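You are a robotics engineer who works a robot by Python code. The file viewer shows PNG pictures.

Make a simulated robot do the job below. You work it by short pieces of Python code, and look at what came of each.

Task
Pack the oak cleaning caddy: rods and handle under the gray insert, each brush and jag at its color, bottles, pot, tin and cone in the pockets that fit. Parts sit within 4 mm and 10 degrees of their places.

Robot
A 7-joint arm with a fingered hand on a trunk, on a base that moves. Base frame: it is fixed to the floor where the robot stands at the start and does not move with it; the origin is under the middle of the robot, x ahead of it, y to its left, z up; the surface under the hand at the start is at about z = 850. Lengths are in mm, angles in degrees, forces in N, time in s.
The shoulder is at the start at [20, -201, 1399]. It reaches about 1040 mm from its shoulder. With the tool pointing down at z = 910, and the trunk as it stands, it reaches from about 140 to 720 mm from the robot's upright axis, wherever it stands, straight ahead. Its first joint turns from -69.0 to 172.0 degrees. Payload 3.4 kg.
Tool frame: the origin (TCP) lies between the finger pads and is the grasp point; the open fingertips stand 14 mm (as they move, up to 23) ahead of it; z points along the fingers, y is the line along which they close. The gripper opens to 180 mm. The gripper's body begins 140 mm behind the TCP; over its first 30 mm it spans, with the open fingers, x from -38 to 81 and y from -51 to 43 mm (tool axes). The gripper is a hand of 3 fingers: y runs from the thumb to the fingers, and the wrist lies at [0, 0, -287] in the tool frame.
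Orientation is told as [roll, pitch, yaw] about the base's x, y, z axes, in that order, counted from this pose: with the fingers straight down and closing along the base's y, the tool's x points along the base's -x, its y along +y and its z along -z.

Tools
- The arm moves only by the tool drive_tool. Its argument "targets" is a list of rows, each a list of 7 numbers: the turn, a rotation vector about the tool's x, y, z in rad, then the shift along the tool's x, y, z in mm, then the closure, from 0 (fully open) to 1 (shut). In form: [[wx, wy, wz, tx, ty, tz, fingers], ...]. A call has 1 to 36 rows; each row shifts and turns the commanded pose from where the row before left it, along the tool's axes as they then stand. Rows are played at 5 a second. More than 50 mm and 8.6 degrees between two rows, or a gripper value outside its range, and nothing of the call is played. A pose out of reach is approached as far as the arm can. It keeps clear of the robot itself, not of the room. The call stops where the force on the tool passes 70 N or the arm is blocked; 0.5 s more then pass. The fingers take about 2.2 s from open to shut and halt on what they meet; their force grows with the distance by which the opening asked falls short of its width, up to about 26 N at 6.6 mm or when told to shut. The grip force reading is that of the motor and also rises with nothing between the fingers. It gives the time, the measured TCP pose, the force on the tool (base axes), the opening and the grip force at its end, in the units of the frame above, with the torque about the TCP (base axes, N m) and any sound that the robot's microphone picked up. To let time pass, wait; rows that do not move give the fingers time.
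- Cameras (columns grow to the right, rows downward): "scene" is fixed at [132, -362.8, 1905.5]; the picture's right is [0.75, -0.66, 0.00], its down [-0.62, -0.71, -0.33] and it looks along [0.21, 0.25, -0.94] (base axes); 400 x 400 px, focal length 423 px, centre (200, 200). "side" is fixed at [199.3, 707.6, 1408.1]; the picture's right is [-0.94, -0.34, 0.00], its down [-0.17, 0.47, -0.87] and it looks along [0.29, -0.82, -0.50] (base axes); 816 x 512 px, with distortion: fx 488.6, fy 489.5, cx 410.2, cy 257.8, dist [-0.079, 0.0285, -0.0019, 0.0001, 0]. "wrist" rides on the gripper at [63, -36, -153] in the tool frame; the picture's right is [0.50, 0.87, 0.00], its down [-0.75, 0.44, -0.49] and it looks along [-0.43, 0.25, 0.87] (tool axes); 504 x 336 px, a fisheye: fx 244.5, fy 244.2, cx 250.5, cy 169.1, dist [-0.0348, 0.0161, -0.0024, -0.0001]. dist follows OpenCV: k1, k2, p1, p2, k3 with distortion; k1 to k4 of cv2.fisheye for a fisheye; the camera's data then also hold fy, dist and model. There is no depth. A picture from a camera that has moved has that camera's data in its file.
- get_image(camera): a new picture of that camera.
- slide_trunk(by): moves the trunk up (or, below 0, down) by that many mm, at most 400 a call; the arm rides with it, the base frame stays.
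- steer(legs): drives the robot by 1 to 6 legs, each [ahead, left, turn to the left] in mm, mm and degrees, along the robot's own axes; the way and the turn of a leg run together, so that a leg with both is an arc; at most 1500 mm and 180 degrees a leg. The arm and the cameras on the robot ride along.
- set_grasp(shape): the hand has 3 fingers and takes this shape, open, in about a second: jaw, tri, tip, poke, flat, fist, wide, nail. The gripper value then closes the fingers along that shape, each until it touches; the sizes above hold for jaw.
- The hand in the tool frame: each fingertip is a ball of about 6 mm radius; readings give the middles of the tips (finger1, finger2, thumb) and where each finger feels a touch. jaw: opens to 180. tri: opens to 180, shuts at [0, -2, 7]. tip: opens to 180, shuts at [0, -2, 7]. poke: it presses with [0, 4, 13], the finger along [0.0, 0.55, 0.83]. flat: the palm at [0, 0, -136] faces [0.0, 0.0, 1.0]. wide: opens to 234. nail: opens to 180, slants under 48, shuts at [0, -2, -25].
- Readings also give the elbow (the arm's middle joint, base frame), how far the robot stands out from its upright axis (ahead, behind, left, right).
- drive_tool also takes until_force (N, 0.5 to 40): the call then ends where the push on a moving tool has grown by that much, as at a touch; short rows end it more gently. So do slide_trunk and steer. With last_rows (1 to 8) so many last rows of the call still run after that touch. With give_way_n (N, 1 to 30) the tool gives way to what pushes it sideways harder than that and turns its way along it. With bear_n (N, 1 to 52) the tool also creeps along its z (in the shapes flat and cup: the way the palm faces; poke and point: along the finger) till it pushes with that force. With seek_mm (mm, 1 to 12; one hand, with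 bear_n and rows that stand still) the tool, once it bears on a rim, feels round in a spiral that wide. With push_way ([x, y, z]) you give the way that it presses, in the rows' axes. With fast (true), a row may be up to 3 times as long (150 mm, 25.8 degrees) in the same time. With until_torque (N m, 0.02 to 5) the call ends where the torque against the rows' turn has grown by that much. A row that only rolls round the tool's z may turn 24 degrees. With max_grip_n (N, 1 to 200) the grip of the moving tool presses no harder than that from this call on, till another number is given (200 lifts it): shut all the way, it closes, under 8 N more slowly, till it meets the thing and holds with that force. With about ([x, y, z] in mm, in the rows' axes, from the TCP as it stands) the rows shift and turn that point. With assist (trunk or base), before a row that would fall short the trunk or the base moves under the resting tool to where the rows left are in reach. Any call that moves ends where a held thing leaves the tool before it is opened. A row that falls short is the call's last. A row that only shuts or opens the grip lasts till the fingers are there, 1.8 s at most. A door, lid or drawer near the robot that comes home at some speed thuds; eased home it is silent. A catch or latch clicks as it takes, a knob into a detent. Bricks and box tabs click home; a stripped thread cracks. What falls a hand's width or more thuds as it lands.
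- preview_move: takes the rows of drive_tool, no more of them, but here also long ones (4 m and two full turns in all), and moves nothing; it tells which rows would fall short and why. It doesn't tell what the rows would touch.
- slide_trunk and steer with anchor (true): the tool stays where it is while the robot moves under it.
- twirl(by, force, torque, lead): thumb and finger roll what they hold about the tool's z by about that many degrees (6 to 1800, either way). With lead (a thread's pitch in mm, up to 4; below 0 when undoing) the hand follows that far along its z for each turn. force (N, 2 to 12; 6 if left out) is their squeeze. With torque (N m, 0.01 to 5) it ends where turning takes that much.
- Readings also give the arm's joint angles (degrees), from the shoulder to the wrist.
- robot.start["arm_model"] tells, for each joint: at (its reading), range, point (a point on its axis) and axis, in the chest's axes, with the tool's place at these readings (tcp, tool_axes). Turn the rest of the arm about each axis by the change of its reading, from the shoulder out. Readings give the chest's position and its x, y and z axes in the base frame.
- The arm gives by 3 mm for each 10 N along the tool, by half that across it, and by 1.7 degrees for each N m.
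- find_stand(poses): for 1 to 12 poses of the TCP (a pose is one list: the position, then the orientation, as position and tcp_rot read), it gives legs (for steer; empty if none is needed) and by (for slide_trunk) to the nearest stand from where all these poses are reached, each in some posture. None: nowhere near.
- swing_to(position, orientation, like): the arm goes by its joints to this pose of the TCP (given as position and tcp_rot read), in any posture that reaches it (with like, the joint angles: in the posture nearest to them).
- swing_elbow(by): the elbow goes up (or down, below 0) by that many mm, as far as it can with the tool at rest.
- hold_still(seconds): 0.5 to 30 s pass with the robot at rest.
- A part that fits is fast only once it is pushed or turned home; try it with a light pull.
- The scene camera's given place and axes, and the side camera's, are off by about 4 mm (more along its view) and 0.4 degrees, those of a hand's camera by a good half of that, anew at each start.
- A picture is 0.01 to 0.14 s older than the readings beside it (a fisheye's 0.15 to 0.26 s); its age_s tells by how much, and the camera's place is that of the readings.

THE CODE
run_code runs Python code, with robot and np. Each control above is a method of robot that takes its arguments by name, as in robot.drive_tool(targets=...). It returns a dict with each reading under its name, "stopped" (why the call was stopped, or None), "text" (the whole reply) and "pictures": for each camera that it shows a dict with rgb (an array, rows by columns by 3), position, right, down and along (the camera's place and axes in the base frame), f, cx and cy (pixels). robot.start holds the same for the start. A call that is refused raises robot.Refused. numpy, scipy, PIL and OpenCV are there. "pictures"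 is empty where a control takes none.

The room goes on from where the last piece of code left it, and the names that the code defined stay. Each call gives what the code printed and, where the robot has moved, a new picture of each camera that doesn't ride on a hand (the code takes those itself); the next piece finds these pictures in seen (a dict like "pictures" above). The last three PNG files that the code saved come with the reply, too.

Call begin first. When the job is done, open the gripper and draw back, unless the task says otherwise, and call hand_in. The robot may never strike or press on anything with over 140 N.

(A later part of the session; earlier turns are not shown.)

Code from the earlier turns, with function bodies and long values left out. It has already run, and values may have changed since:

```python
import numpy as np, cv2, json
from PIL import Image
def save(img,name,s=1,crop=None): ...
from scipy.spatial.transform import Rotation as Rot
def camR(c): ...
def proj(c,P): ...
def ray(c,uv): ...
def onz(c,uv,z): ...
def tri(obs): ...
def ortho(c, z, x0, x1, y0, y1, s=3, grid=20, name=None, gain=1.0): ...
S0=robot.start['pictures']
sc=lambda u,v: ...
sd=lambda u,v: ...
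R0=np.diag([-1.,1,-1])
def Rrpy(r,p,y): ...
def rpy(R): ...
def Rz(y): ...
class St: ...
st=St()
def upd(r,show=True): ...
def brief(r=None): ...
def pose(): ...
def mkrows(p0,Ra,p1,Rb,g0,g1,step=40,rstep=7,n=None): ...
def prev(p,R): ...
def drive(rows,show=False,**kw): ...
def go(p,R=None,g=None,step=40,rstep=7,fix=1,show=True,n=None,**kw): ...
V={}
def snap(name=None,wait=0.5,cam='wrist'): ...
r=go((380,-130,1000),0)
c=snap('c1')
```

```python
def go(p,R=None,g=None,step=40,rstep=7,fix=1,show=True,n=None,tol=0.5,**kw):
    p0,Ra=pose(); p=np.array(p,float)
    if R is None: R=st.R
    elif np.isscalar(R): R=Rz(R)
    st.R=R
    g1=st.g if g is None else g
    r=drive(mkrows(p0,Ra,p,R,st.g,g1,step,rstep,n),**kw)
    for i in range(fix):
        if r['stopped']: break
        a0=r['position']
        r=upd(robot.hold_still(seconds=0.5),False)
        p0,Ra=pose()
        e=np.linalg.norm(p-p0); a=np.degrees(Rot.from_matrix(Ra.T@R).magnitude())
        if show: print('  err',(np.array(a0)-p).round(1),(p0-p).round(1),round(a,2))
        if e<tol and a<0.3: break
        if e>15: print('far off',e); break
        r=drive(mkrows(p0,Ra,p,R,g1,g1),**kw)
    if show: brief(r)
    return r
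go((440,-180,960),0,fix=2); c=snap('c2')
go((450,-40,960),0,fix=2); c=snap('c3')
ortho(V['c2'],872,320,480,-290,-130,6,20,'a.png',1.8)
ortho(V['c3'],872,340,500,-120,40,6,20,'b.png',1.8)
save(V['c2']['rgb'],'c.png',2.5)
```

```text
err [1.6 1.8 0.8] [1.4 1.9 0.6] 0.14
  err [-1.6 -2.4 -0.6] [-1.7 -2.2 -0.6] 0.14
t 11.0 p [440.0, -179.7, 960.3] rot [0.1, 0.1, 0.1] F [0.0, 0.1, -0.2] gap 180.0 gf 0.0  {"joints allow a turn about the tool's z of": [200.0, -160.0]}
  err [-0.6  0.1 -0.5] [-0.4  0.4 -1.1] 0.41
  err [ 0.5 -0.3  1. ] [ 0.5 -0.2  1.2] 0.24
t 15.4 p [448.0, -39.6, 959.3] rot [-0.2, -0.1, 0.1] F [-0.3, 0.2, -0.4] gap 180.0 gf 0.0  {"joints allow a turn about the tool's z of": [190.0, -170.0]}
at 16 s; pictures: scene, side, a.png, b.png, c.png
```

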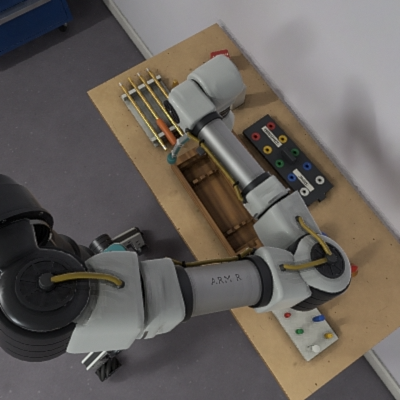

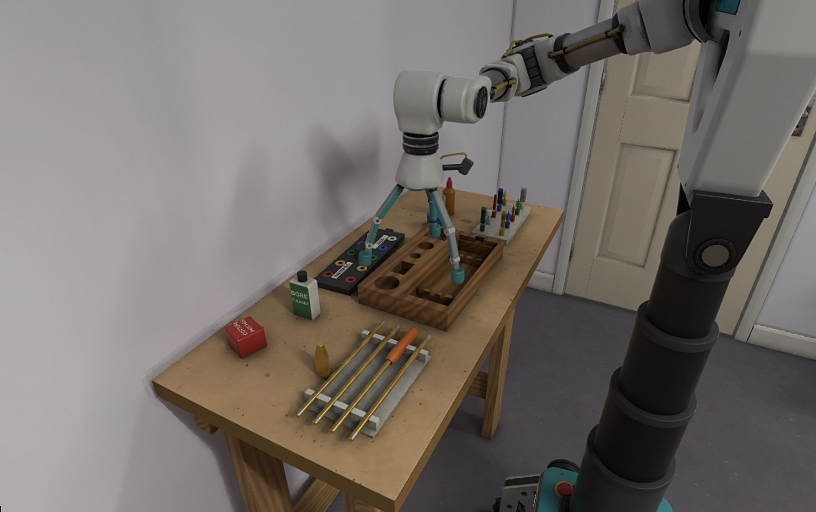

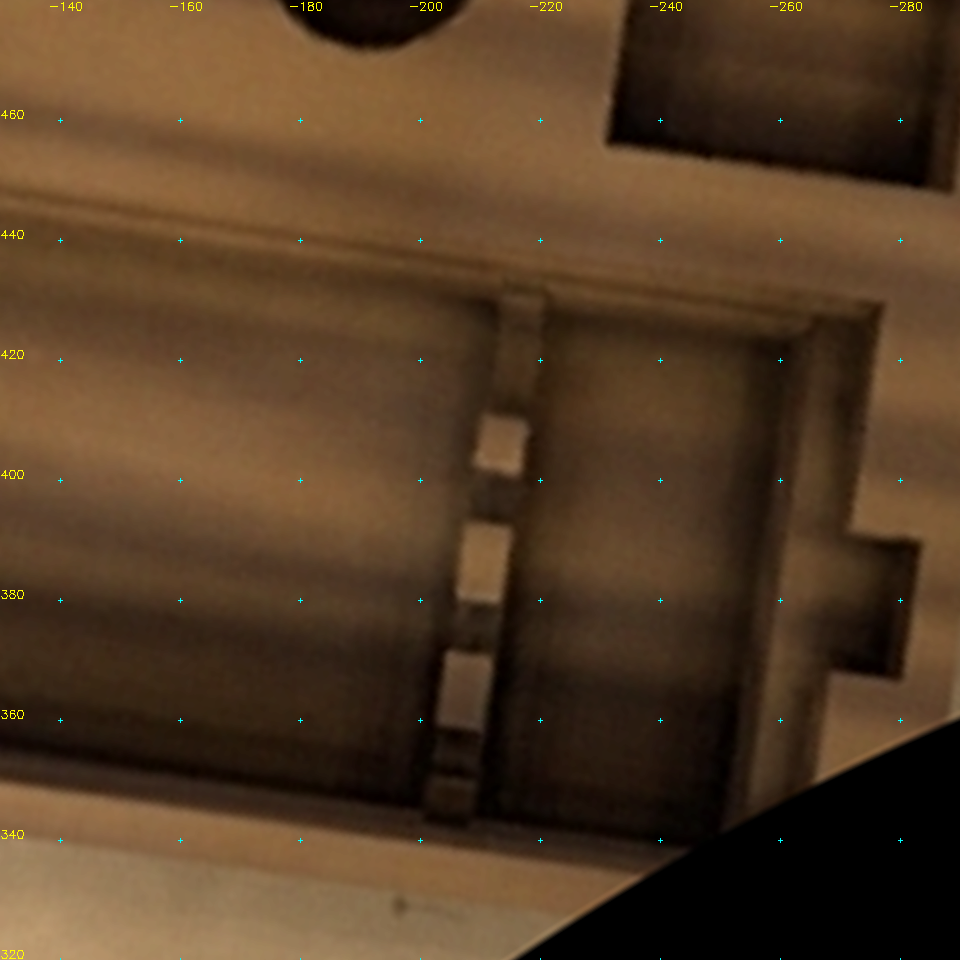

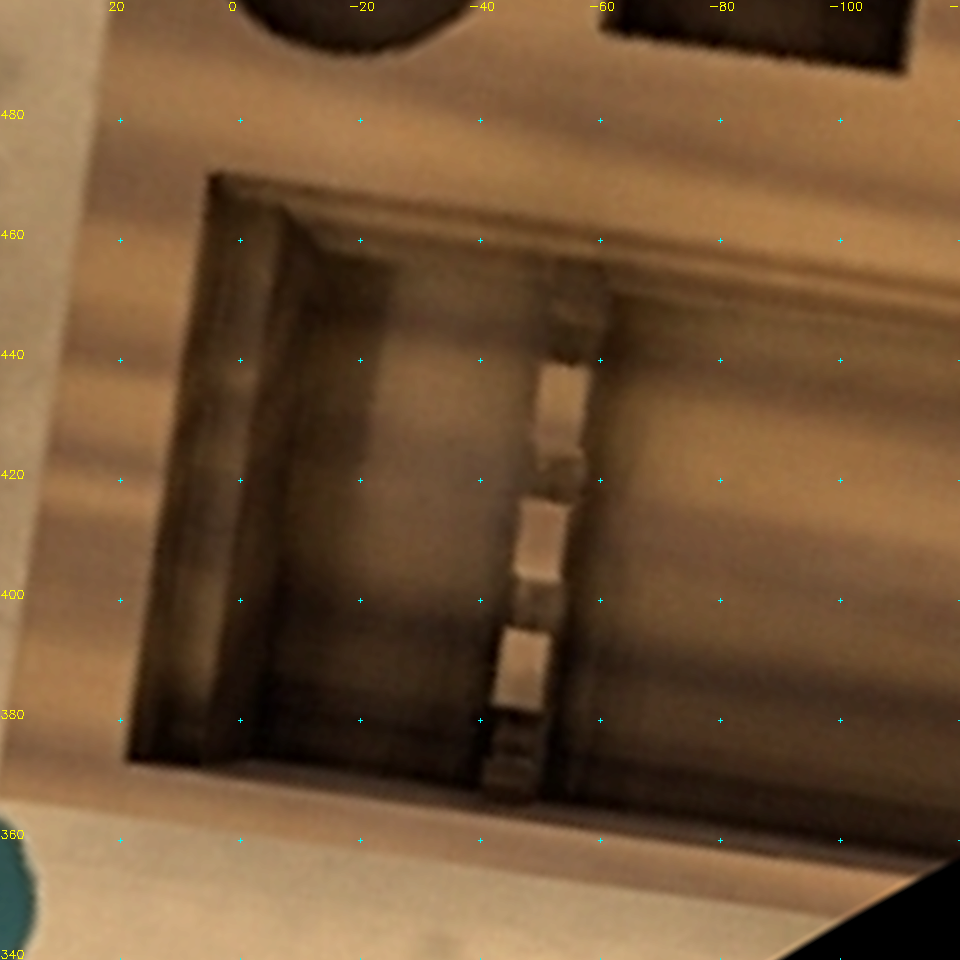

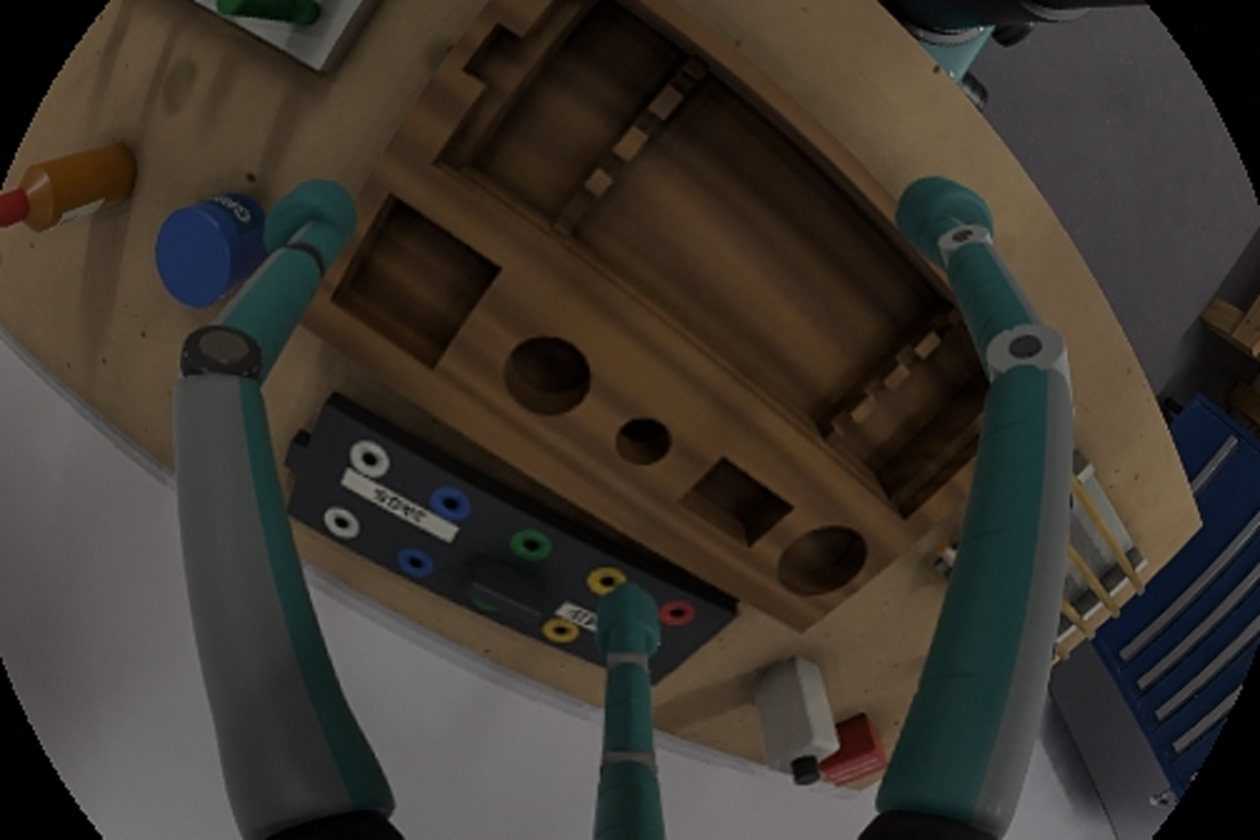

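```python
def reg(c1,c2,z,box,s=2):
    a=cv2.cvtColor(ortho(c1,z,*box,s,0),cv2.COLOR_RGB2GRAY).astype(np.float32)
    b=cv2.cvtColor(ortho(c2,z,*box,s,0),cv2.COLOR_RGB2GRAY).astype(np.float32)
    W=np.eye(2,3,dtype=np.float32)
    cc,W=cv2.findTransformECC(a,b,W,cv2.MOTION_TRANSLATION,(3,100,1e-6),None,3)
    return np.array([-W[1,2]/s,-W[0,2]/s]).round(2),round(cc,3)
ref=snap(); p00=ref['tp'].copy(); cum=np.zeros(3)
box=(470,540,-140,-10)
for d in [(0,0,0),(0,0,0),(1,0,0),(1,0,0),(1,0,0),(-1,0,0),(-1,0,0),(-1,0,0),(0,2,0),(0,2,0),(0,-2,0),(0,-2,0),(0,0,0),(20,0,0),(-20,0,0),(-20,0,0),(20,0,0)]:
    t=R0.T@np.array(d,float); cum+=d
    drive([[0,0,0,*t,0]])
    c=snap()
    print(cum,'read-cmd',(c['tp']-p00-cum).round(1),st.r['tcp_rot'],'cam',(c['position']-ref['position']-cum).round(1),'img shift',reg(ref,c,900,box), st.r['robot x, y, heading'],st.r['chest position'])
```

```text
[0. 0. 0.] read-cmd [ 2.2 -0.6  0.8] [-0.2, -0.1, 0.1] cam [ 0.  -0.4  1.7] img shift (array([-0.33, -0.66], dtype=float32), 0.996) [-1.2, 1.6, 0.1] [4.5, -4.4, 1397.9]
[0. 0. 0.] read-cmd [ 2.1 -0.7  0.6] [-0.2, -0.1, 0.1] cam [-0.1 -0.5  1.6] img shift (array([-0.45, -0.32], dtype=float32), 0.997) [-1.2, 1.6, 0.1] [4.5, -4.4, 1397.9]
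[1. 0. 0.] read-cmd [ 2.  -0.8  0.6] [-0.2, -0.1, 0.1] cam [1.1 0.6 2.3] img shift (array([ 1.35, -0.13], dtype=float32), 0.994) [-1.2, 1.6, 0.1] [4.5, -4.4, 1397.9]
[2. 0. 0.] read-cmd [ 1.6 -0.6 -0.5] [-0.2, -0.1, 0.1] cam [-0.6  0.2  0.4] img shift (array([-0.9 , -0.43], dtype=float32), 0.997) [-1.2, 1.6, 0.1] [4.5, -4.4, 1397.9]
[3. 0. 0.] read-cmd [ 2.  -1.8  0. ] [-0.2, -0.1, 0.1] cam [0.2 0.6 0.4] img shift (array([-0.02, -0.23], dtype=float32), 0.995) [-1.2, 1.6, 0.1] [4.5, -4.4, 1397.9]
[2. 0. 0.] read-cmd [ 1.9 -0.9 -0.2] [-0.2, -0.1, 0.1] cam [ 0.6 -0.7  1.3] img shift (array([ 0.15, -1.64], dtype=float32), 0.995) [-1.2, 1.6, 0.1] [4.4, -4.5, 1397.9]
[1. 0. 0.] read-cmd [ 1.1 -0.2 -0.8] [-0.2, -0.1, 0.1] cam [-0.2 -1.1  0.6] img shift (array([-0.73, -1.21], dtype=float32), 0.987) [-1.2, 1.6, 0.1] [4.5, -4.4, 1397.9]
[0. 0. 0.] read-cmd [ 1.9 -0.4 -0.9] [-0.2, -0.1, 0.1] cam [0.4 0.  1.2] img shift (array([-0.37, -0.92], dtype=float32), 0.998) [-1.2, 1.6, 0.1] [4.5, -4.4, 1397.9]
[0. 2. 0.] read-cmd [ 1.2  0.1 -0.7] [-0.2, -0.1, 0.1] cam [ 0.7 -0.6  0.3] img shift (array([ 0.69, -0.87], dtype=float32), 0.996) [-1.2, 1.6, 0.1] [4.5, -4.4, 1397.9]
[0. 4. 0.] read-cmd [ 1.8 -1.1  0.6] [-0.2, 0.0, 0.1] cam [0.4 0.6 1. ] img shift (array([ 0.84, -0.11], dtype=float32), 0.996) [-1.2, 1.6, 0.1] [4.6, -4.3, 1397.9]
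[0. 2. 0.] read-cmd [ 1.3 -1.1  0.5] [-0.2, -0.1, 0.1] cam [-1.6 -0.1  0.9] img shift (array([-1.42, -0.15], dtype=float32), 0.997) [-1.2, 1.6, 0.1] [4.5, -4.4, 1397.9]
[0. 0. 0.] read-cmd [ 0.9 -1.8 -0.6] [-0.2, -0.1, 0.1] cam [-0.5 -1.5  1.9] img shift (array([-0.6 , -1.98], dtype=float32), 0.995) [-1.2, 1.6, 0.1] [4.5, -4.4, 1397.9]
[0. 0. 0.] read-cmd [ 0.9 -1.8 -0.6] [-0.2, -0.1, 0.1] cam [-0.5 -1.5  1.9] img shift (array([-0.58, -1.88], dtype=float32), 0.997) [-1.2, 1.6, 0.1] [4.5, -4.4, 1397.9]
[20.  0.  0.] read-cmd [ 1.8 -0.6  0.1] [-0.2, -0.2, 0.2] cam [ 0.1 -0.1  1.1] img shift (array([ 0.9 , -0.75], dtype=float32), 0.987) [-1.2, 1.6, 0.1] [4.8, -4.5, 1397.7]
[0. 0. 0.] read-cmd [-0.4 -0.1 -0.3] [0.3, 0.1, 0.1] cam [ 0.3 -0.8  0.9] img shift (array([ 0.53, -0.79], dtype=float32), 0.998) [-1.2, 1.6, 0.1] [4.6, -4.6, 1397.7]
[-20.   0.   0.] read-cmd [ 0.8 -1.1 -0.6] [0.3, 0.1, 0.1] cam [-0.6 -2.4  1.2] img shift (array([-0.56, -1.32], dtype=float32), 0.989) [-1.2, 1.6, 0.1] [4.5, -4.7, 1397.7]
[0. 0. 0.] read-cmd [ 1.2 -2.1 -0.6] [0.3, 0.1, 0.1] cam [-0.5 -0.5  0.2] img shift (array([-0.99,  0.45], dtype=float32), 0.998) [-1.2, 1.6, 0.1] [3.7, -4.1, 1396.9]
at 35 s; pictures: scene, side
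```

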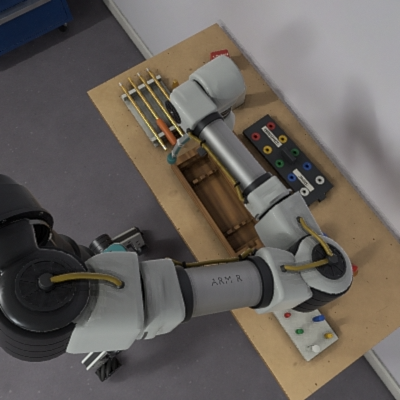

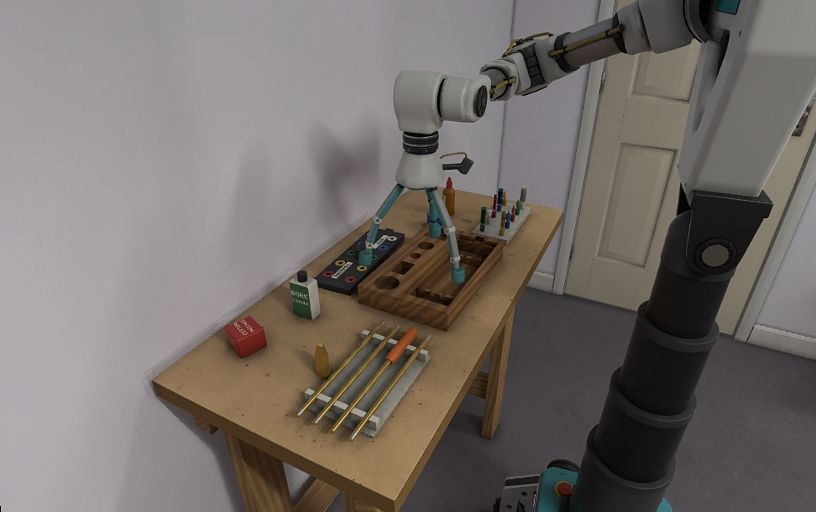

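```python
st.cp=p00+np.array([1.4,-0.9,-0.1]); st.cR=Rrpy(0.0,0.0,0.1); st.res=[]
def apply_rows(p,R,rows):
    p=p.copy();R=R.copy()
    for w in rows:
        p=p+R@np.array(w[3:6]); R=R@Rot.from_rotvec(w[:3]).as_matrix()
    return p,R
def resync():
    st.cp,Rm=pose(); st.res=[]
    if np.degrees(Rot.from_matrix(st.cR.T@Rm).magnitude())>1.0: 
        print('rot resync'); st.cR=Rm
def drive(rows,show=False,**kw):
    r=None
    for i in range(0,len(rows),36):
        r=upd(robot.drive_tool(targets=rows[i:i+36],**kw),False)
        st.cp,st.cR=apply_rows(st.cp,st.cR,rows[i:i+36])
        if r['stopped'] or 'bear_n' in kw or 'give_way_n' in kw:
            print('STOPPED:',r['stopped']); resync(); break
    st.g=rows[-1][6]
    if show: brief(r)
    return r
def resid():
    p,R=pose()
    return np.r_[p-st.cp,np.degrees(Rot.from_matrix(R@st.cR.T).as_rotvec())]
def brief(r=None):
    r=r or st.r
    print('t',r.get('t'),'p',r.get('position'),'rot',r.get('tcp_rot'),'res',resid().round(1),'F',r.get('mean force',r.get('force')),'gap',r.get('finger_gap'),'gf',r.get('grip_force'),'STOP:'+str(r['stopped']) if r.get('stopped') else '', {k:v for k,v in r.items() if k not in robot.start and k!='mean force' and not k.startswith('joints allow')} or '')
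def go(p=None,R=None,g=None,step=40,rstep=7,show=True,n=None,**kw):
    p=st.cp.copy() if p is None else np.array(p,float)
    if R is None: R=st.cR
    elif np.isscalar(R): R=Rz(R)
    g1=st.g if g is None else g
    r=drive(mkrows(st.cp,st.cR,p,R,st.g,g1,step,rstep,n),**kw)
    if not r['stopped']: st.res.append(resid())
    if show: brief(r)
    return r
def rel(d,**kw): return go(st.cp+np.array(d,float),**kw)
def grip(g,n=1,show=True,**kw):
    return drive([[0,0,0,0,0,0,float(g)]]*n,show=show,**kw)
def snap(name=None,wait=0.5,cam='wrist'):
    if wait: upd(robot.hold_still(seconds=wait),False)
    c=robot.get_image(camera=cam)['pictures'][cam]
    c=dict(c); c['tp'],c['tR']=pose(); c['cp']=st.cp.copy(); c['cR']=st.cR.copy(); c['tips']=st.r['fingertips']
    if name: V[name]=c
    return c
def tile(ims,cols,name):
    h=max(i.shape[0] for i in ims); w=max(i.shape[1] for i in ims)
    rows=(len(ims)+cols-1)//cols
    o=np.zeros((rows*h,cols*w,3),np.uint8)
    for k,i in enumerate(ims): o[k//cols*h:k//cols*h+i.shape[0],k%cols*w:k%cols*w+i.shape[1]]=i
    Image.fromarray(o).save(name)
def crop(c,P,hw=50,s=4,hh=None,gain=1.0):
    u,v=proj(c,P); u=int(round(u)); v=int(round(v)); hh=hh or hw
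    im=cv2.copyMakeBorder(c['rgb'],300,300,300,300,cv2.BORDER_CONSTANT)[v+300-hh:v+300+hh,u+300-hw:u+300+hw]
    return np.clip(cv2.resize(im,None,fx=s,fy=s,interpolation=cv2.INTER_CUBIC)*gain,0,255).astype(np.uint8)
go((450,-40,1060),0)
go((400,250,1130),0)
ims=[];wi=[]
for sh in ['jaw','tip','nail']:
    r=upd(robot.set_grasp(shape=sh),False); st.g=0
    for g in [0.6,0.8,0.9,1.0]:
        r=grip(g,show=False); c=snap(cam='side'); w=snap(wait=0)
        print(sh,g,st.r['finger_gap'],st.r['fingertips'],st.r['grip_force'])
        ims.append(crop(c,st.cp+[0,0,40],50,3.5,60)); wi.append(crop(w,st.cp,80,2.2,80))
tile(ims,4,'a.png'); tile(wi,4,'b.png')
```

```text
t 35.9 p [451.9, -38.7, 1060.0] rot [0.3, 0.1, 0.1] res [1.9 1.3 0.  0.3 0.1 0.1] F [-0.2, 0.3, 0.6] gap 180.0 gf 0.1  
t 38.5 p [400.7, 248.0, 1130.9] rot [0.3, 0.1, 0.1] res [ 0.7 -2.   0.9  0.3  0.1  0.1] F [0.4, -0.8, 0.0] gap 180.0 gf 0.1  
jaw 0.6 71.4 [[36.8, 21.5, 8.3], [-36.9, 21.1, 7.6], [0.7, -41.8, 6.9]] 0.0
jaw 0.8 36.3 [[20.8, 12.1, 6.7], [-21.1, 12.3, 7.7], [0.0, -23.9, 6.9]] 0.0
jaw 0.9 17.3 [[13.3, 8.0, 7.1], [-13.1, 6.5, 7.4], [0.3, -14.8, 7.2]] 0.0
jaw 1.0 0.0 [[4.5, 4.4, 7.3], [-4.2, 4.4, 7.5], [0.3, -1.5, 6.2]] 25.9
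tip 0.6 71.3 [[37.4, 20.2, 6.8], [-37.5, 20.4, 7.2], [0.6, -41.8, 8.1]] 0.0
tip 0.8 36.5 [[21.2, 12.0, 7.1], [-20.6, 11.8, 6.2], [0.1, -24.2, 6.9]] 0.2
tip 0.9 18.5 [[12.6, 6.8, 6.6], [-12.4, 8.2, 7.1], [-0.5, -14.8, 6.5]] 0.0
tip 1.0 0.0 [[1.9, 3.5, 7.7], [-4.0, 2.4, 8.4], [-0.2, -2.0, 5.4]] 26.0
nail 0.6 72.1 [[37.0, 21.0, 6.6], [-37.0, 21.7, 8.1], [-0.3, -42.7, 7.5]] 0.0
nail 0.8 35.7 [[20.8, 12.0, -25.0], [-20.5, 12.4, -24.5], [-0.2, -23.6, -24.7]] 0.1
nail 0.9 17.6 [[12.6, 7.4, -24.3], [-13.3, 7.7, -24.2], [-0.2, -14.7, -24.0]] 0.0
nail 1.0 0.0 [[3.3, 3.0, -25.0], [-5.7, 3.5, -25.6], [-0.3, -3.5, -25.7]] 25.7
at 66 s; pictures: scene, side, a.png, b.png
```

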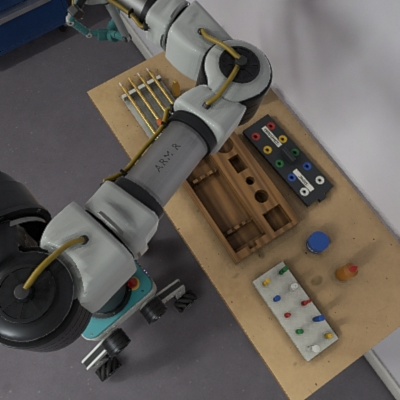

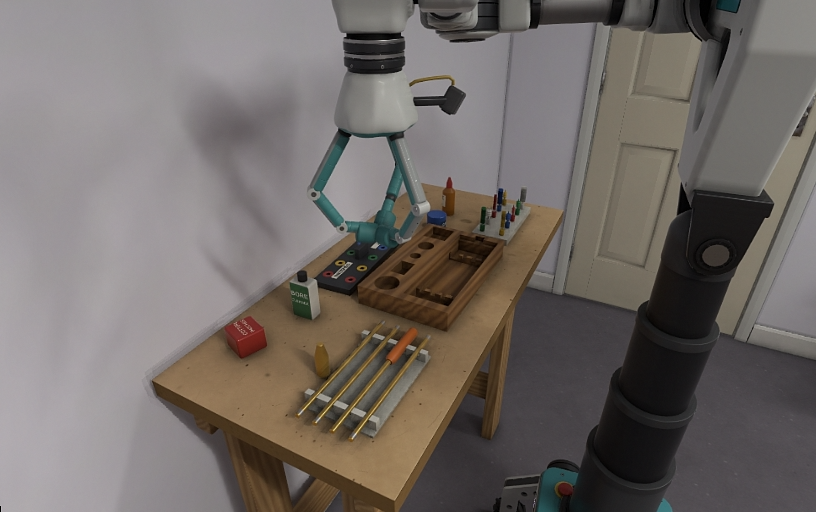

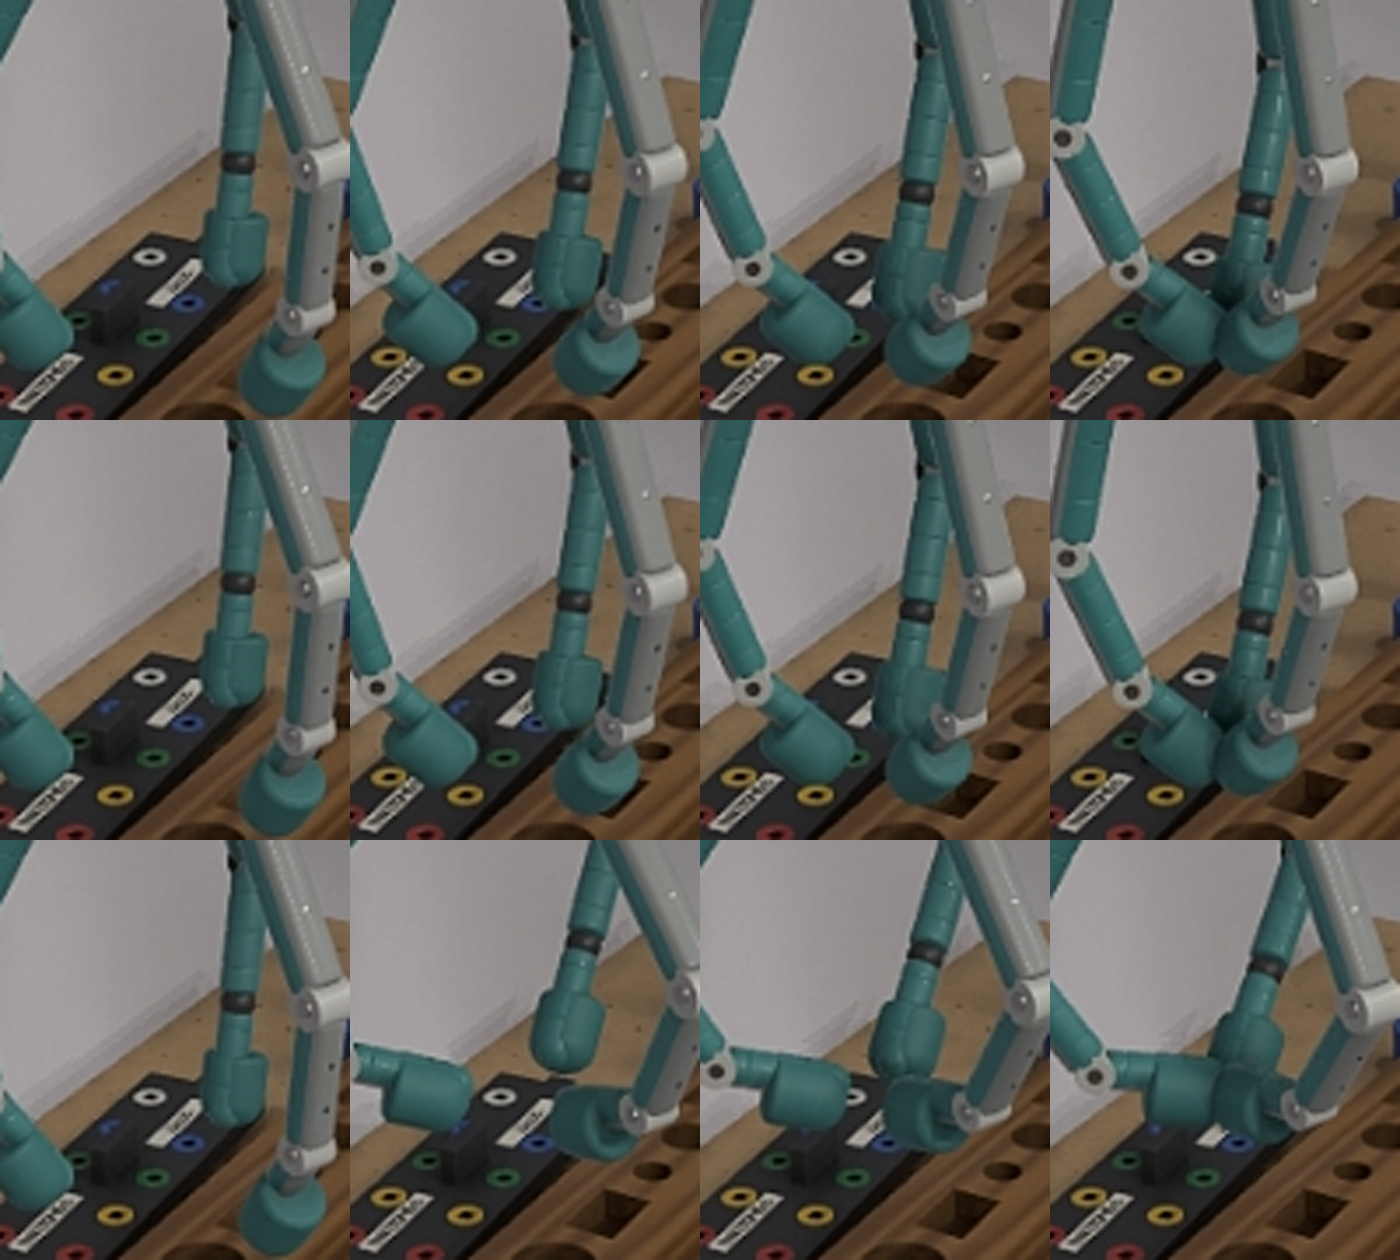

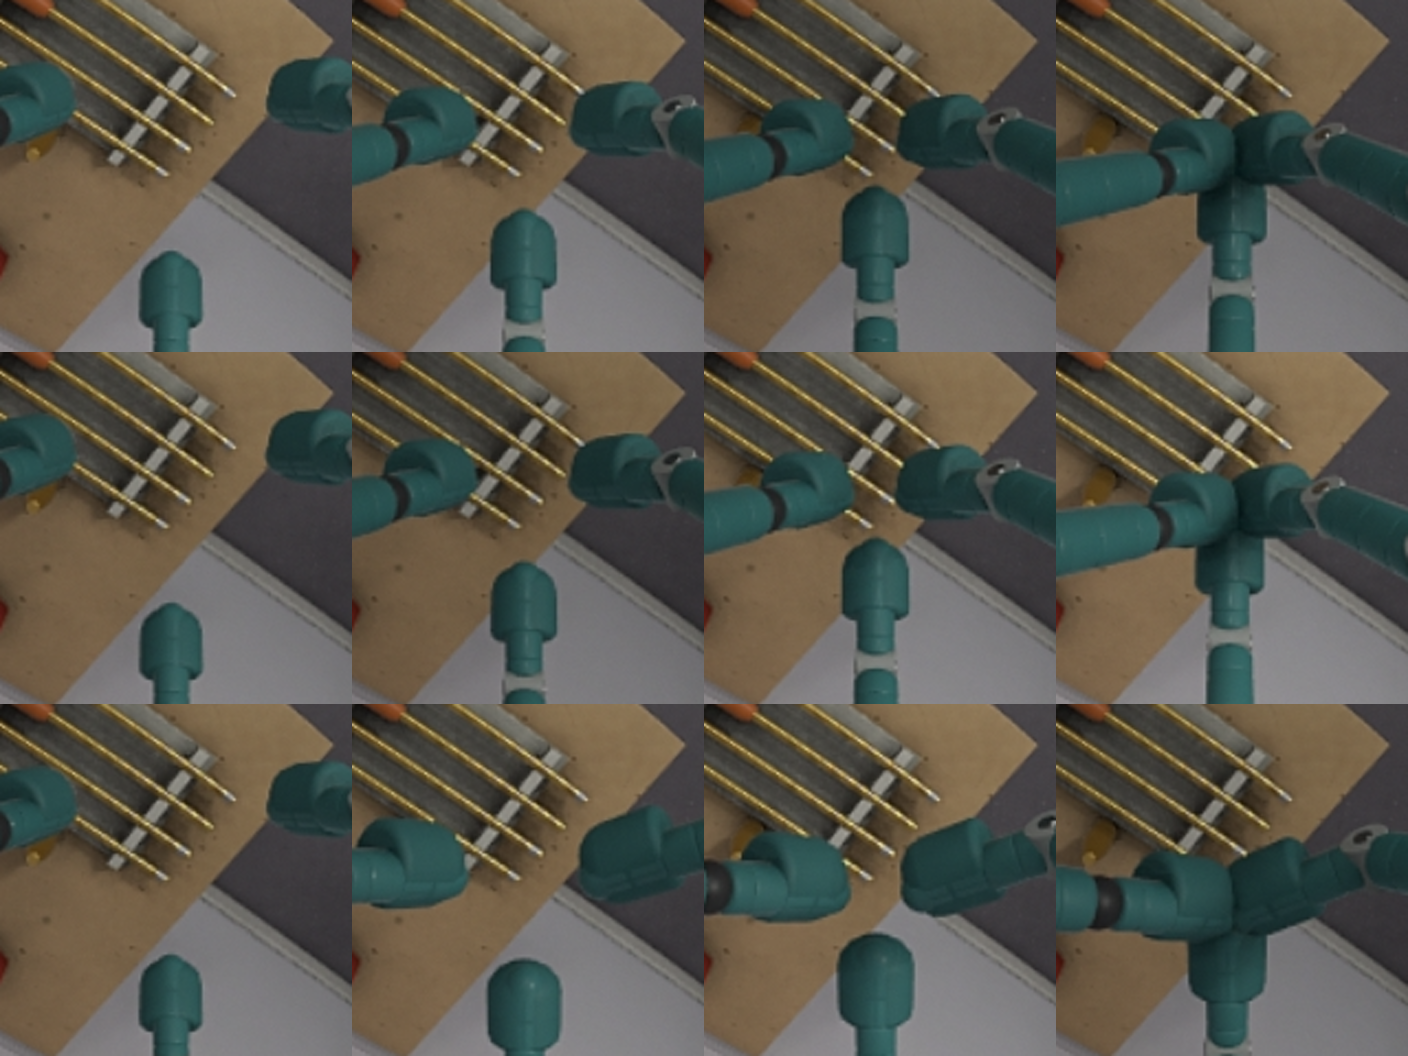

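```python
r=upd(robot.set_grasp(shape='jaw'),False); st.g=0
sc_=S0['side']; Rs=camR(sc_)
Rt=np.stack([Rs[2],Rs[0],Rs[1]],1); print(np.linalg.det(Rt),rpy(Rt))
pt=sc_['position']+Rs[2]*290+Rs[1]*40
print(pt,robot.preview_move(targets=mkrows(st.cp,st.cR,pt,Rt,0.8,0.8))['text'])
```

```text
1.0000000000000004 [-1.35785102e-04 -2.98666861e+01  1.09605438e+02]
[ 276.99954378  489.46013158 1228.99729566] would fall short: row 17 (row 17: joint 2 at its end (1 is at the shoulder); short by 9.0 mm and 3.0 degrees; no clear posture reaches the last pose from here; it does with the base 71.0 mm ahead and 71.0 to the left; it does with the tool turned by [4.0, -12.0, -7.0] degrees about the base axes; with assist the robot looks for a place from which the rows are in reach)
fingertips at the last pose, as now bent (base frame): [[257.0, 413.0, 1182.0], [210.0, 542.0, 1261.0], [362.0, 524.0, 1222.0]]
at 67 s; pictures: scene, side
```

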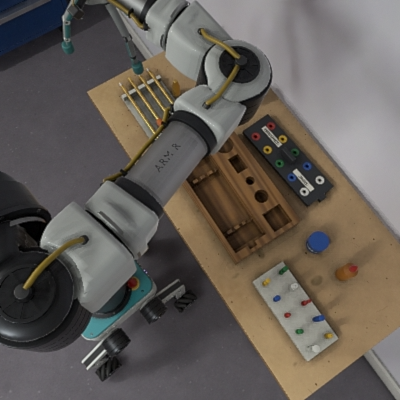

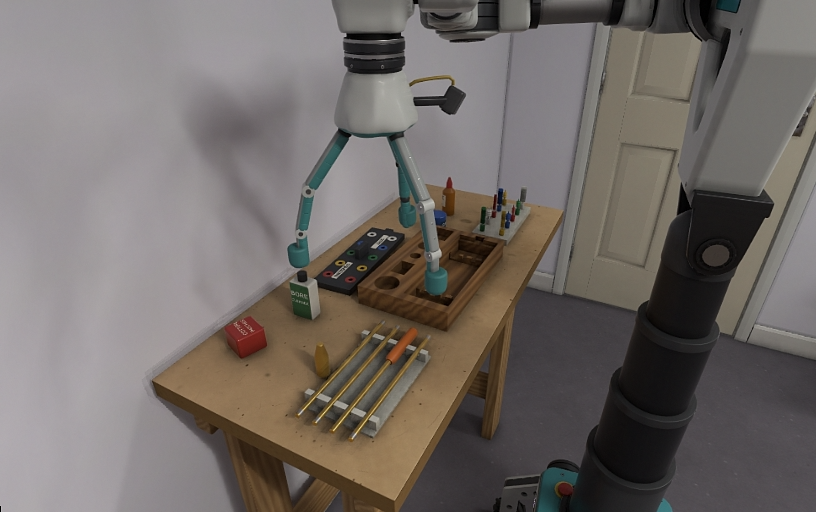

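```python
pt=sc_['position']+Rs[2]*350+Rs[1]*40
tx=robot.preview_move(targets=mkrows(st.cp,st.cR,pt,Rt,0.8,0.8))['text']; print(tx)
def planeview(c,O,ex,ey,a0,a1,b0,b1,s=6,grid=10,gain=1.0):
    H=int((b1-b0)*s); W=int((a1-a0)*s)
    A=a0+(np.arange(W)+.5)/s; B=b0+(np.arange(H)+.5)/s
    P=O+A[None,:,None]*np.array(ex)+B[:,None,None]*np.array(ey)
    uv=proj(c,P).astype(np.float32)
    im=np.clip(cv2.remap(c['rgb'],uv[...,0],uv[...,1],cv2.INTER_CUBIC)*gain,0,255).astype(np.uint8)
    if grid:
        for a in np.arange(np.ceil(a0/grid)*grid,a1,grid):
            u=int((a-a0)*s); cv2.putText(im,'%d'%a,(u-10,10),0,0.35,(255,255,0),1)
            for b in np.arange(np.ceil(b0/grid)*grid,b1,grid):
                v=int((b-b0)*s); cv2.line(im,(u-2,v),(u+2,v),(0,255,255),1); cv2.line(im,(u,v-2),(u,v+2),(0,255,255),1)
        for b in np.arange(np.ceil(b0/grid)*grid,b1,grid):
            cv2.putText(im,'%d'%b,(0,int((b-b0)*s)+4),0,0.35,(255,255,0),1)
    return im
if tx.startswith('every'):
    go(pt,Rt,g=0.8)
    ims=[]
    for g in [0.5,0.8,0.93]:
        grip(g,show=False); c=snap('prof%d'%(g*100),cam='side'); print(st.r['fingertips'],st.r['finger_gap'])
        ims.append(planeview(c,st.cp,st.cR[:,1],st.cR[:,2],-100,10,-150,30,5))
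    tile(ims,3,'a.png')
    Image.fromarray(planeview(c,st.cp,st.cR[:,1],st.cR[:,2],-80,50,-80,30,9)).save('b.png')
```

```text
every row is in reach
fingertips at the last pose, as now bent (base frame): [[274.0, 364.0, 1153.0], [227.0, 493.0, 1231.0], [379.0, 475.0, 1192.0]]
t 71.4 p [295.6, 440.4, 1198.2] rot [0.0, -30.2, 109.6] res [ 1.1 -0.  -0.9  0.3  0.1 -0. ] F [-0.3, -0.3, 0.0] gap 34.1 gf 0.2  
[[44.1, 25.4, 7.5], [-43.8, 25.9, 7.7], [-0.2, -51.8, 7.7]] 90.0
[[21.1, 11.6, 6.6], [-20.7, 12.8, 6.8], [0.4, -24.5, 6.8]] 35.9
[[11.0, 5.6, 7.3], [-10.6, 5.4, 7.0], [-0.3, -12.2, 7.5]] 12.2
at 77 s; pictures: scene, side, a.png, b.png
```

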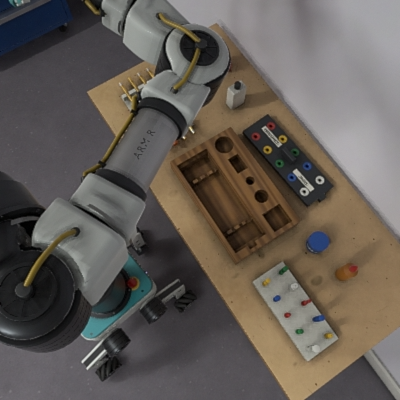

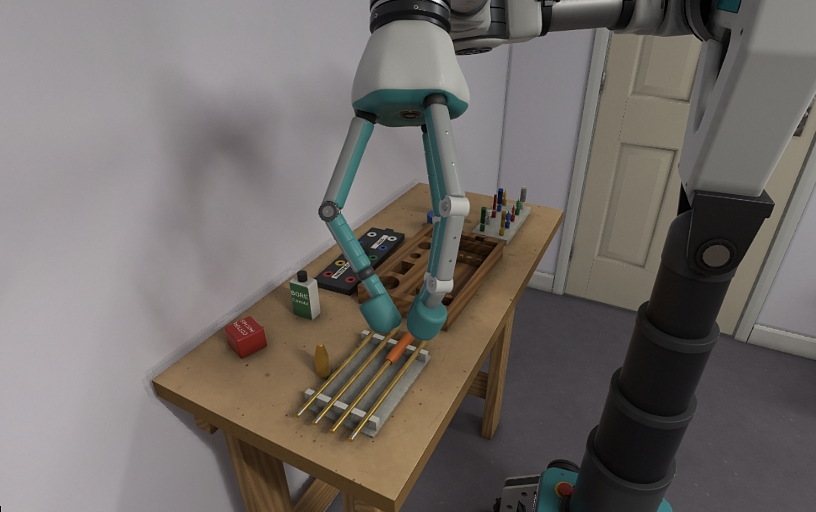

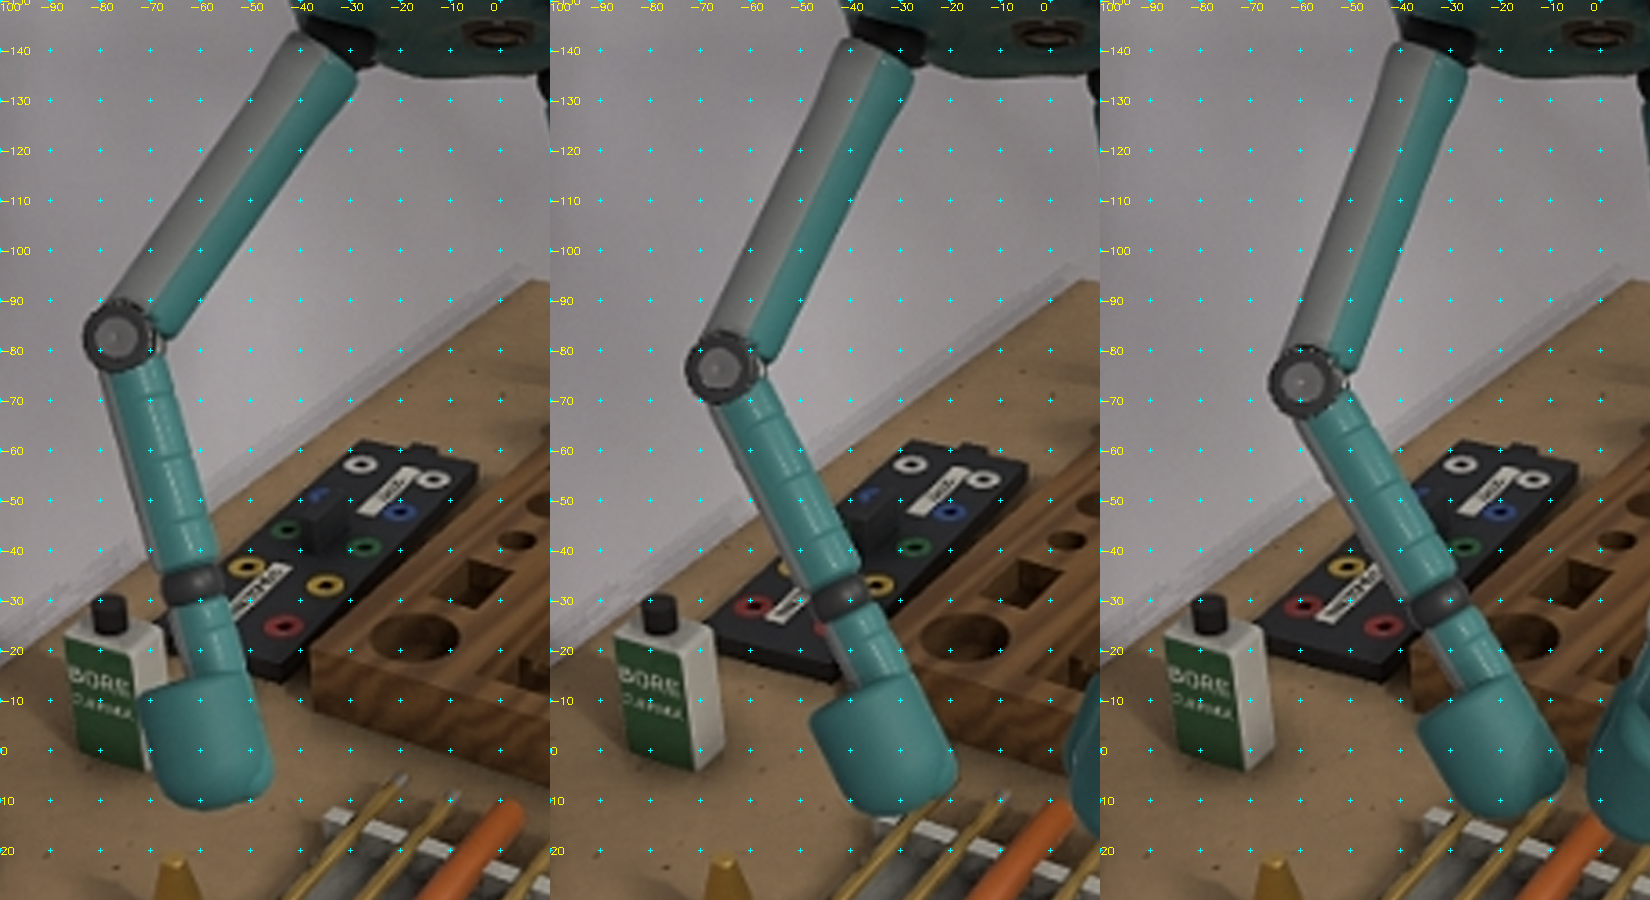

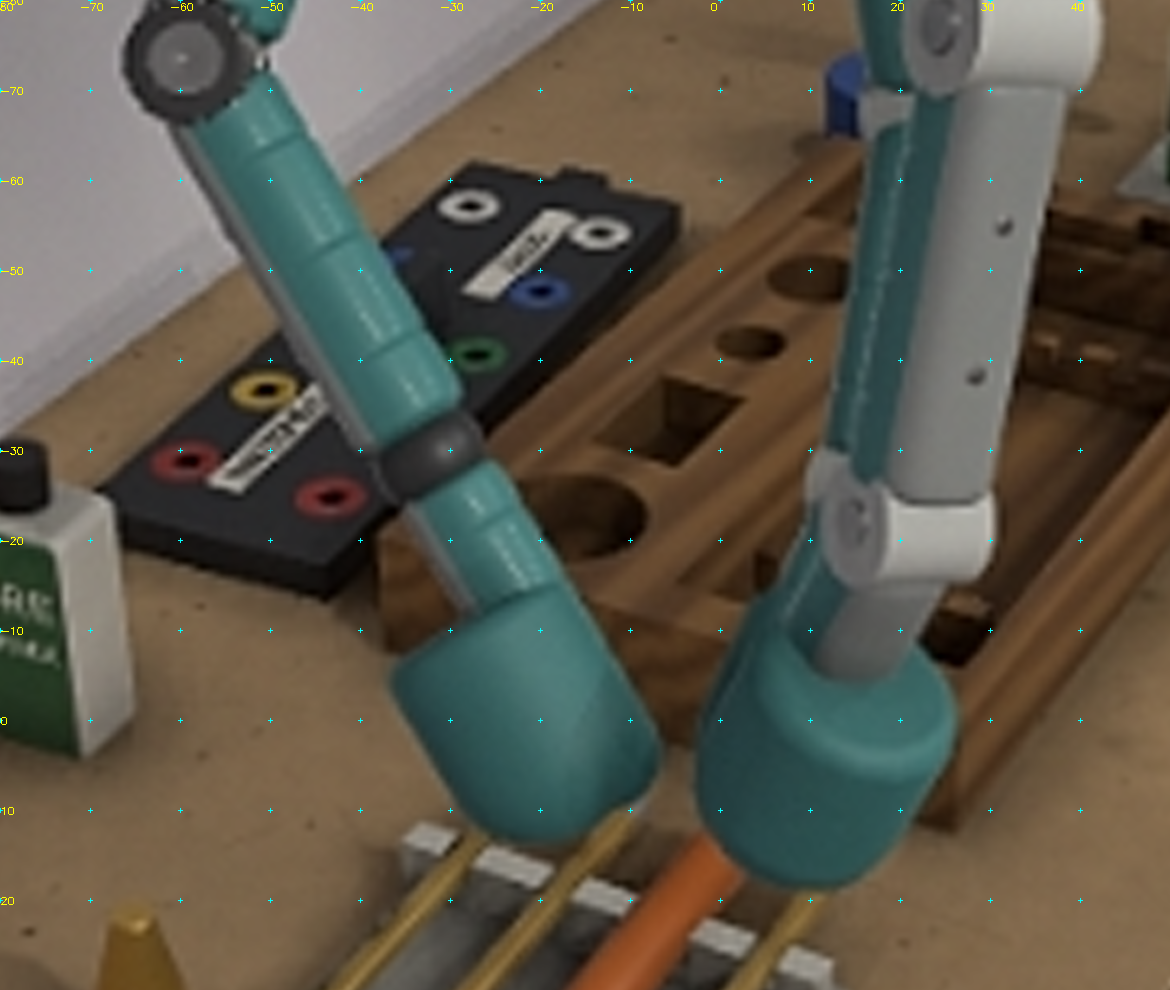

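```python
go((400,200,1120),90,g=0)
go((430,-50,1020),90)
views=[('d1',(430,-60,985),90),('d2',(420,-200,985),90),('d3',(500,-100,1000),160),('d4',(480,-230,1000),160),('d5',(540,-130,1000),90),('d6',(560,-120,1000),0),('d7',(480,-220,1000),-90),('d8',(480,-80,1000),-90),('d9',(420,-150,985),-90),('d10',(400,-140,985),-150)]
for n,p,y in views:
    y0=rpy(st.cR)[2]
    if abs(y-y0)>150: go(None,(y+y0)/2,show=False)
    go(p,y); snap(n); print(st.r['joint angles'])
tile([V[n]['rgb'] for n,_,_ in views],3,'a.png')
print(np.mean(st.res,0),np.std(st.res,0))
```

```text
t 79.6 p [401.5, 199.9, 1118.3] rot [0.0, 0.1, 89.8] res [ 1.5 -0.1 -1.7 -0.1  0.  -0.2] F [-0.5, 0.4, -0.3] gap 179.6 gf 0.0  
t 82.4 p [431.6, -53.0, 1017.7] rot [0.2, -0.1, 89.8] res [ 1.6 -3.  -2.3  0.1  0.2 -0.2] F [-0.8, -0.4, 0.1] gap 179.7 gf 0.1  
t 83.8 p [431.0, -62.3, 984.6] rot [0.2, 0.0, 89.8] res [ 1.  -2.3 -0.4  0.   0.2 -0.2] F [0.2, 0.1, 0.2] gap 179.7 gf 0.1  
[77.9, 37.5, -99.2, 126.5, 72.3, -82.9, -88.9]
t 85.7 p [419.7, -200.5, 984.5] rot [0.2, -0.1, 89.8] res [-0.3 -0.5 -0.5  0.1  0.2 -0.2] F [0.6, -0.3, 0.2] gap 179.7 gf 0.0  
[79.1, 58.3, -100.7, 132.9, 71.8, -79.8, -103.0]
t 88.9 p [499.5, -100.7, 999.6] rot [0.0, -0.5, 160.1] res [-0.5 -0.7 -0.4  0.2  0.5  0.1] F [-0.3, 1.2, -1.3] gap 179.7 gf 0.1  
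[84.7, 39.1, -101.4, 116.8, 79.6, -78.8, -170.9]
t 91.3 p [493.4, -146.4, 999.9] rot [0.0, 0.0, 159.7] res [13.4 83.6 -0.1 -0.  -0.  -0.3] F [-0.5, 0.1, -0.4] gap 179.7 gf 0.2  {'out of reach, approached as far as the arm can': 'row 2 (row 2: joint 7 at its end (1 is at the shoulder); short by 19.0 mm and 0.0 degrees)'}
[110.6, 35.8, -133.3, 120.2, 89.6, -55.5, -171.6]
t 95.4 p [551.5, -45.8, 999.9] rot [-0.1, 0.3, 89.8] res [11.5 84.2 -0.1 -0.3 -0.1 -0.2] F [0.8, 0.2, -0.4] gap 179.7 gf 0.0  
[101.3, 23.4, -120.4, 104.3, 93.9, -62.9, -102.6]
t 99.3 p [573.1, -35.1, 998.2] rot [0.2, 0.0, -0.1] res [13.1 84.9 -1.8  0.2 -0.  -0.1] F [-0.1, 0.5, -0.3] gap 179.7 gf 0.0  
[101.4, 19.8, -122.1, 98.6, 97.5, -60.9, -16.2]
t 102.8 p [490.9, -135.0, 999.7] rot [0.1, 0.2, -89.9] res [10.9 85.  -0.3  0.2 -0.1  0.1] F [0.9, -0.1, 0.1] gap 179.7 gf 0.1  
[103.3, 38.7, -124.5, 120.0, 85.7, -62.3, 79.1]
t 104.7 p [491.2, 5.0, 1001.7] rot [0.2, 0.1, -89.8] res [11.2 85.   1.7  0.1 -0.2  0.2] F [-0.2, -0.4, 1.1] gap 179.7 gf 0.0  
[100.0, 20.5, -118.5, 112.6, 89.0, -63.4, 89.8]
t 106.4 p [431.7, -64.0, 985.1] rot [0.2, 0.3, -89.8] res [11.7 86.   0.1  0.3 -0.2  0.2] F [-0.4, -0.3, -0.8] gap 179.7 gf 0.0  
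[101.7, 31.4, -124.5, 127.4, 80.1, -61.5, 95.2]
t 109.2 p [411.8, -55.1, 985.0] rot [-0.2, -0.2, -150.1] res [11.8 84.9  0.   0.1  0.3 -0.1] F [-0.5, 0.0, 0.4] gap 179.7 gf 0.0  
[97.0, 32.4, -120.4, 129.5, 77.1, -65.9, 158.4]
[ 6.04279073 39.08363858 -0.38788527  0.11729879  0.0704429  -0.04710034] [ 5.58345204 42.77724473  0.97967381  0.16474933  0.17760341  0.16251325]
at 110 s; pictures: scene, side, a.png
```

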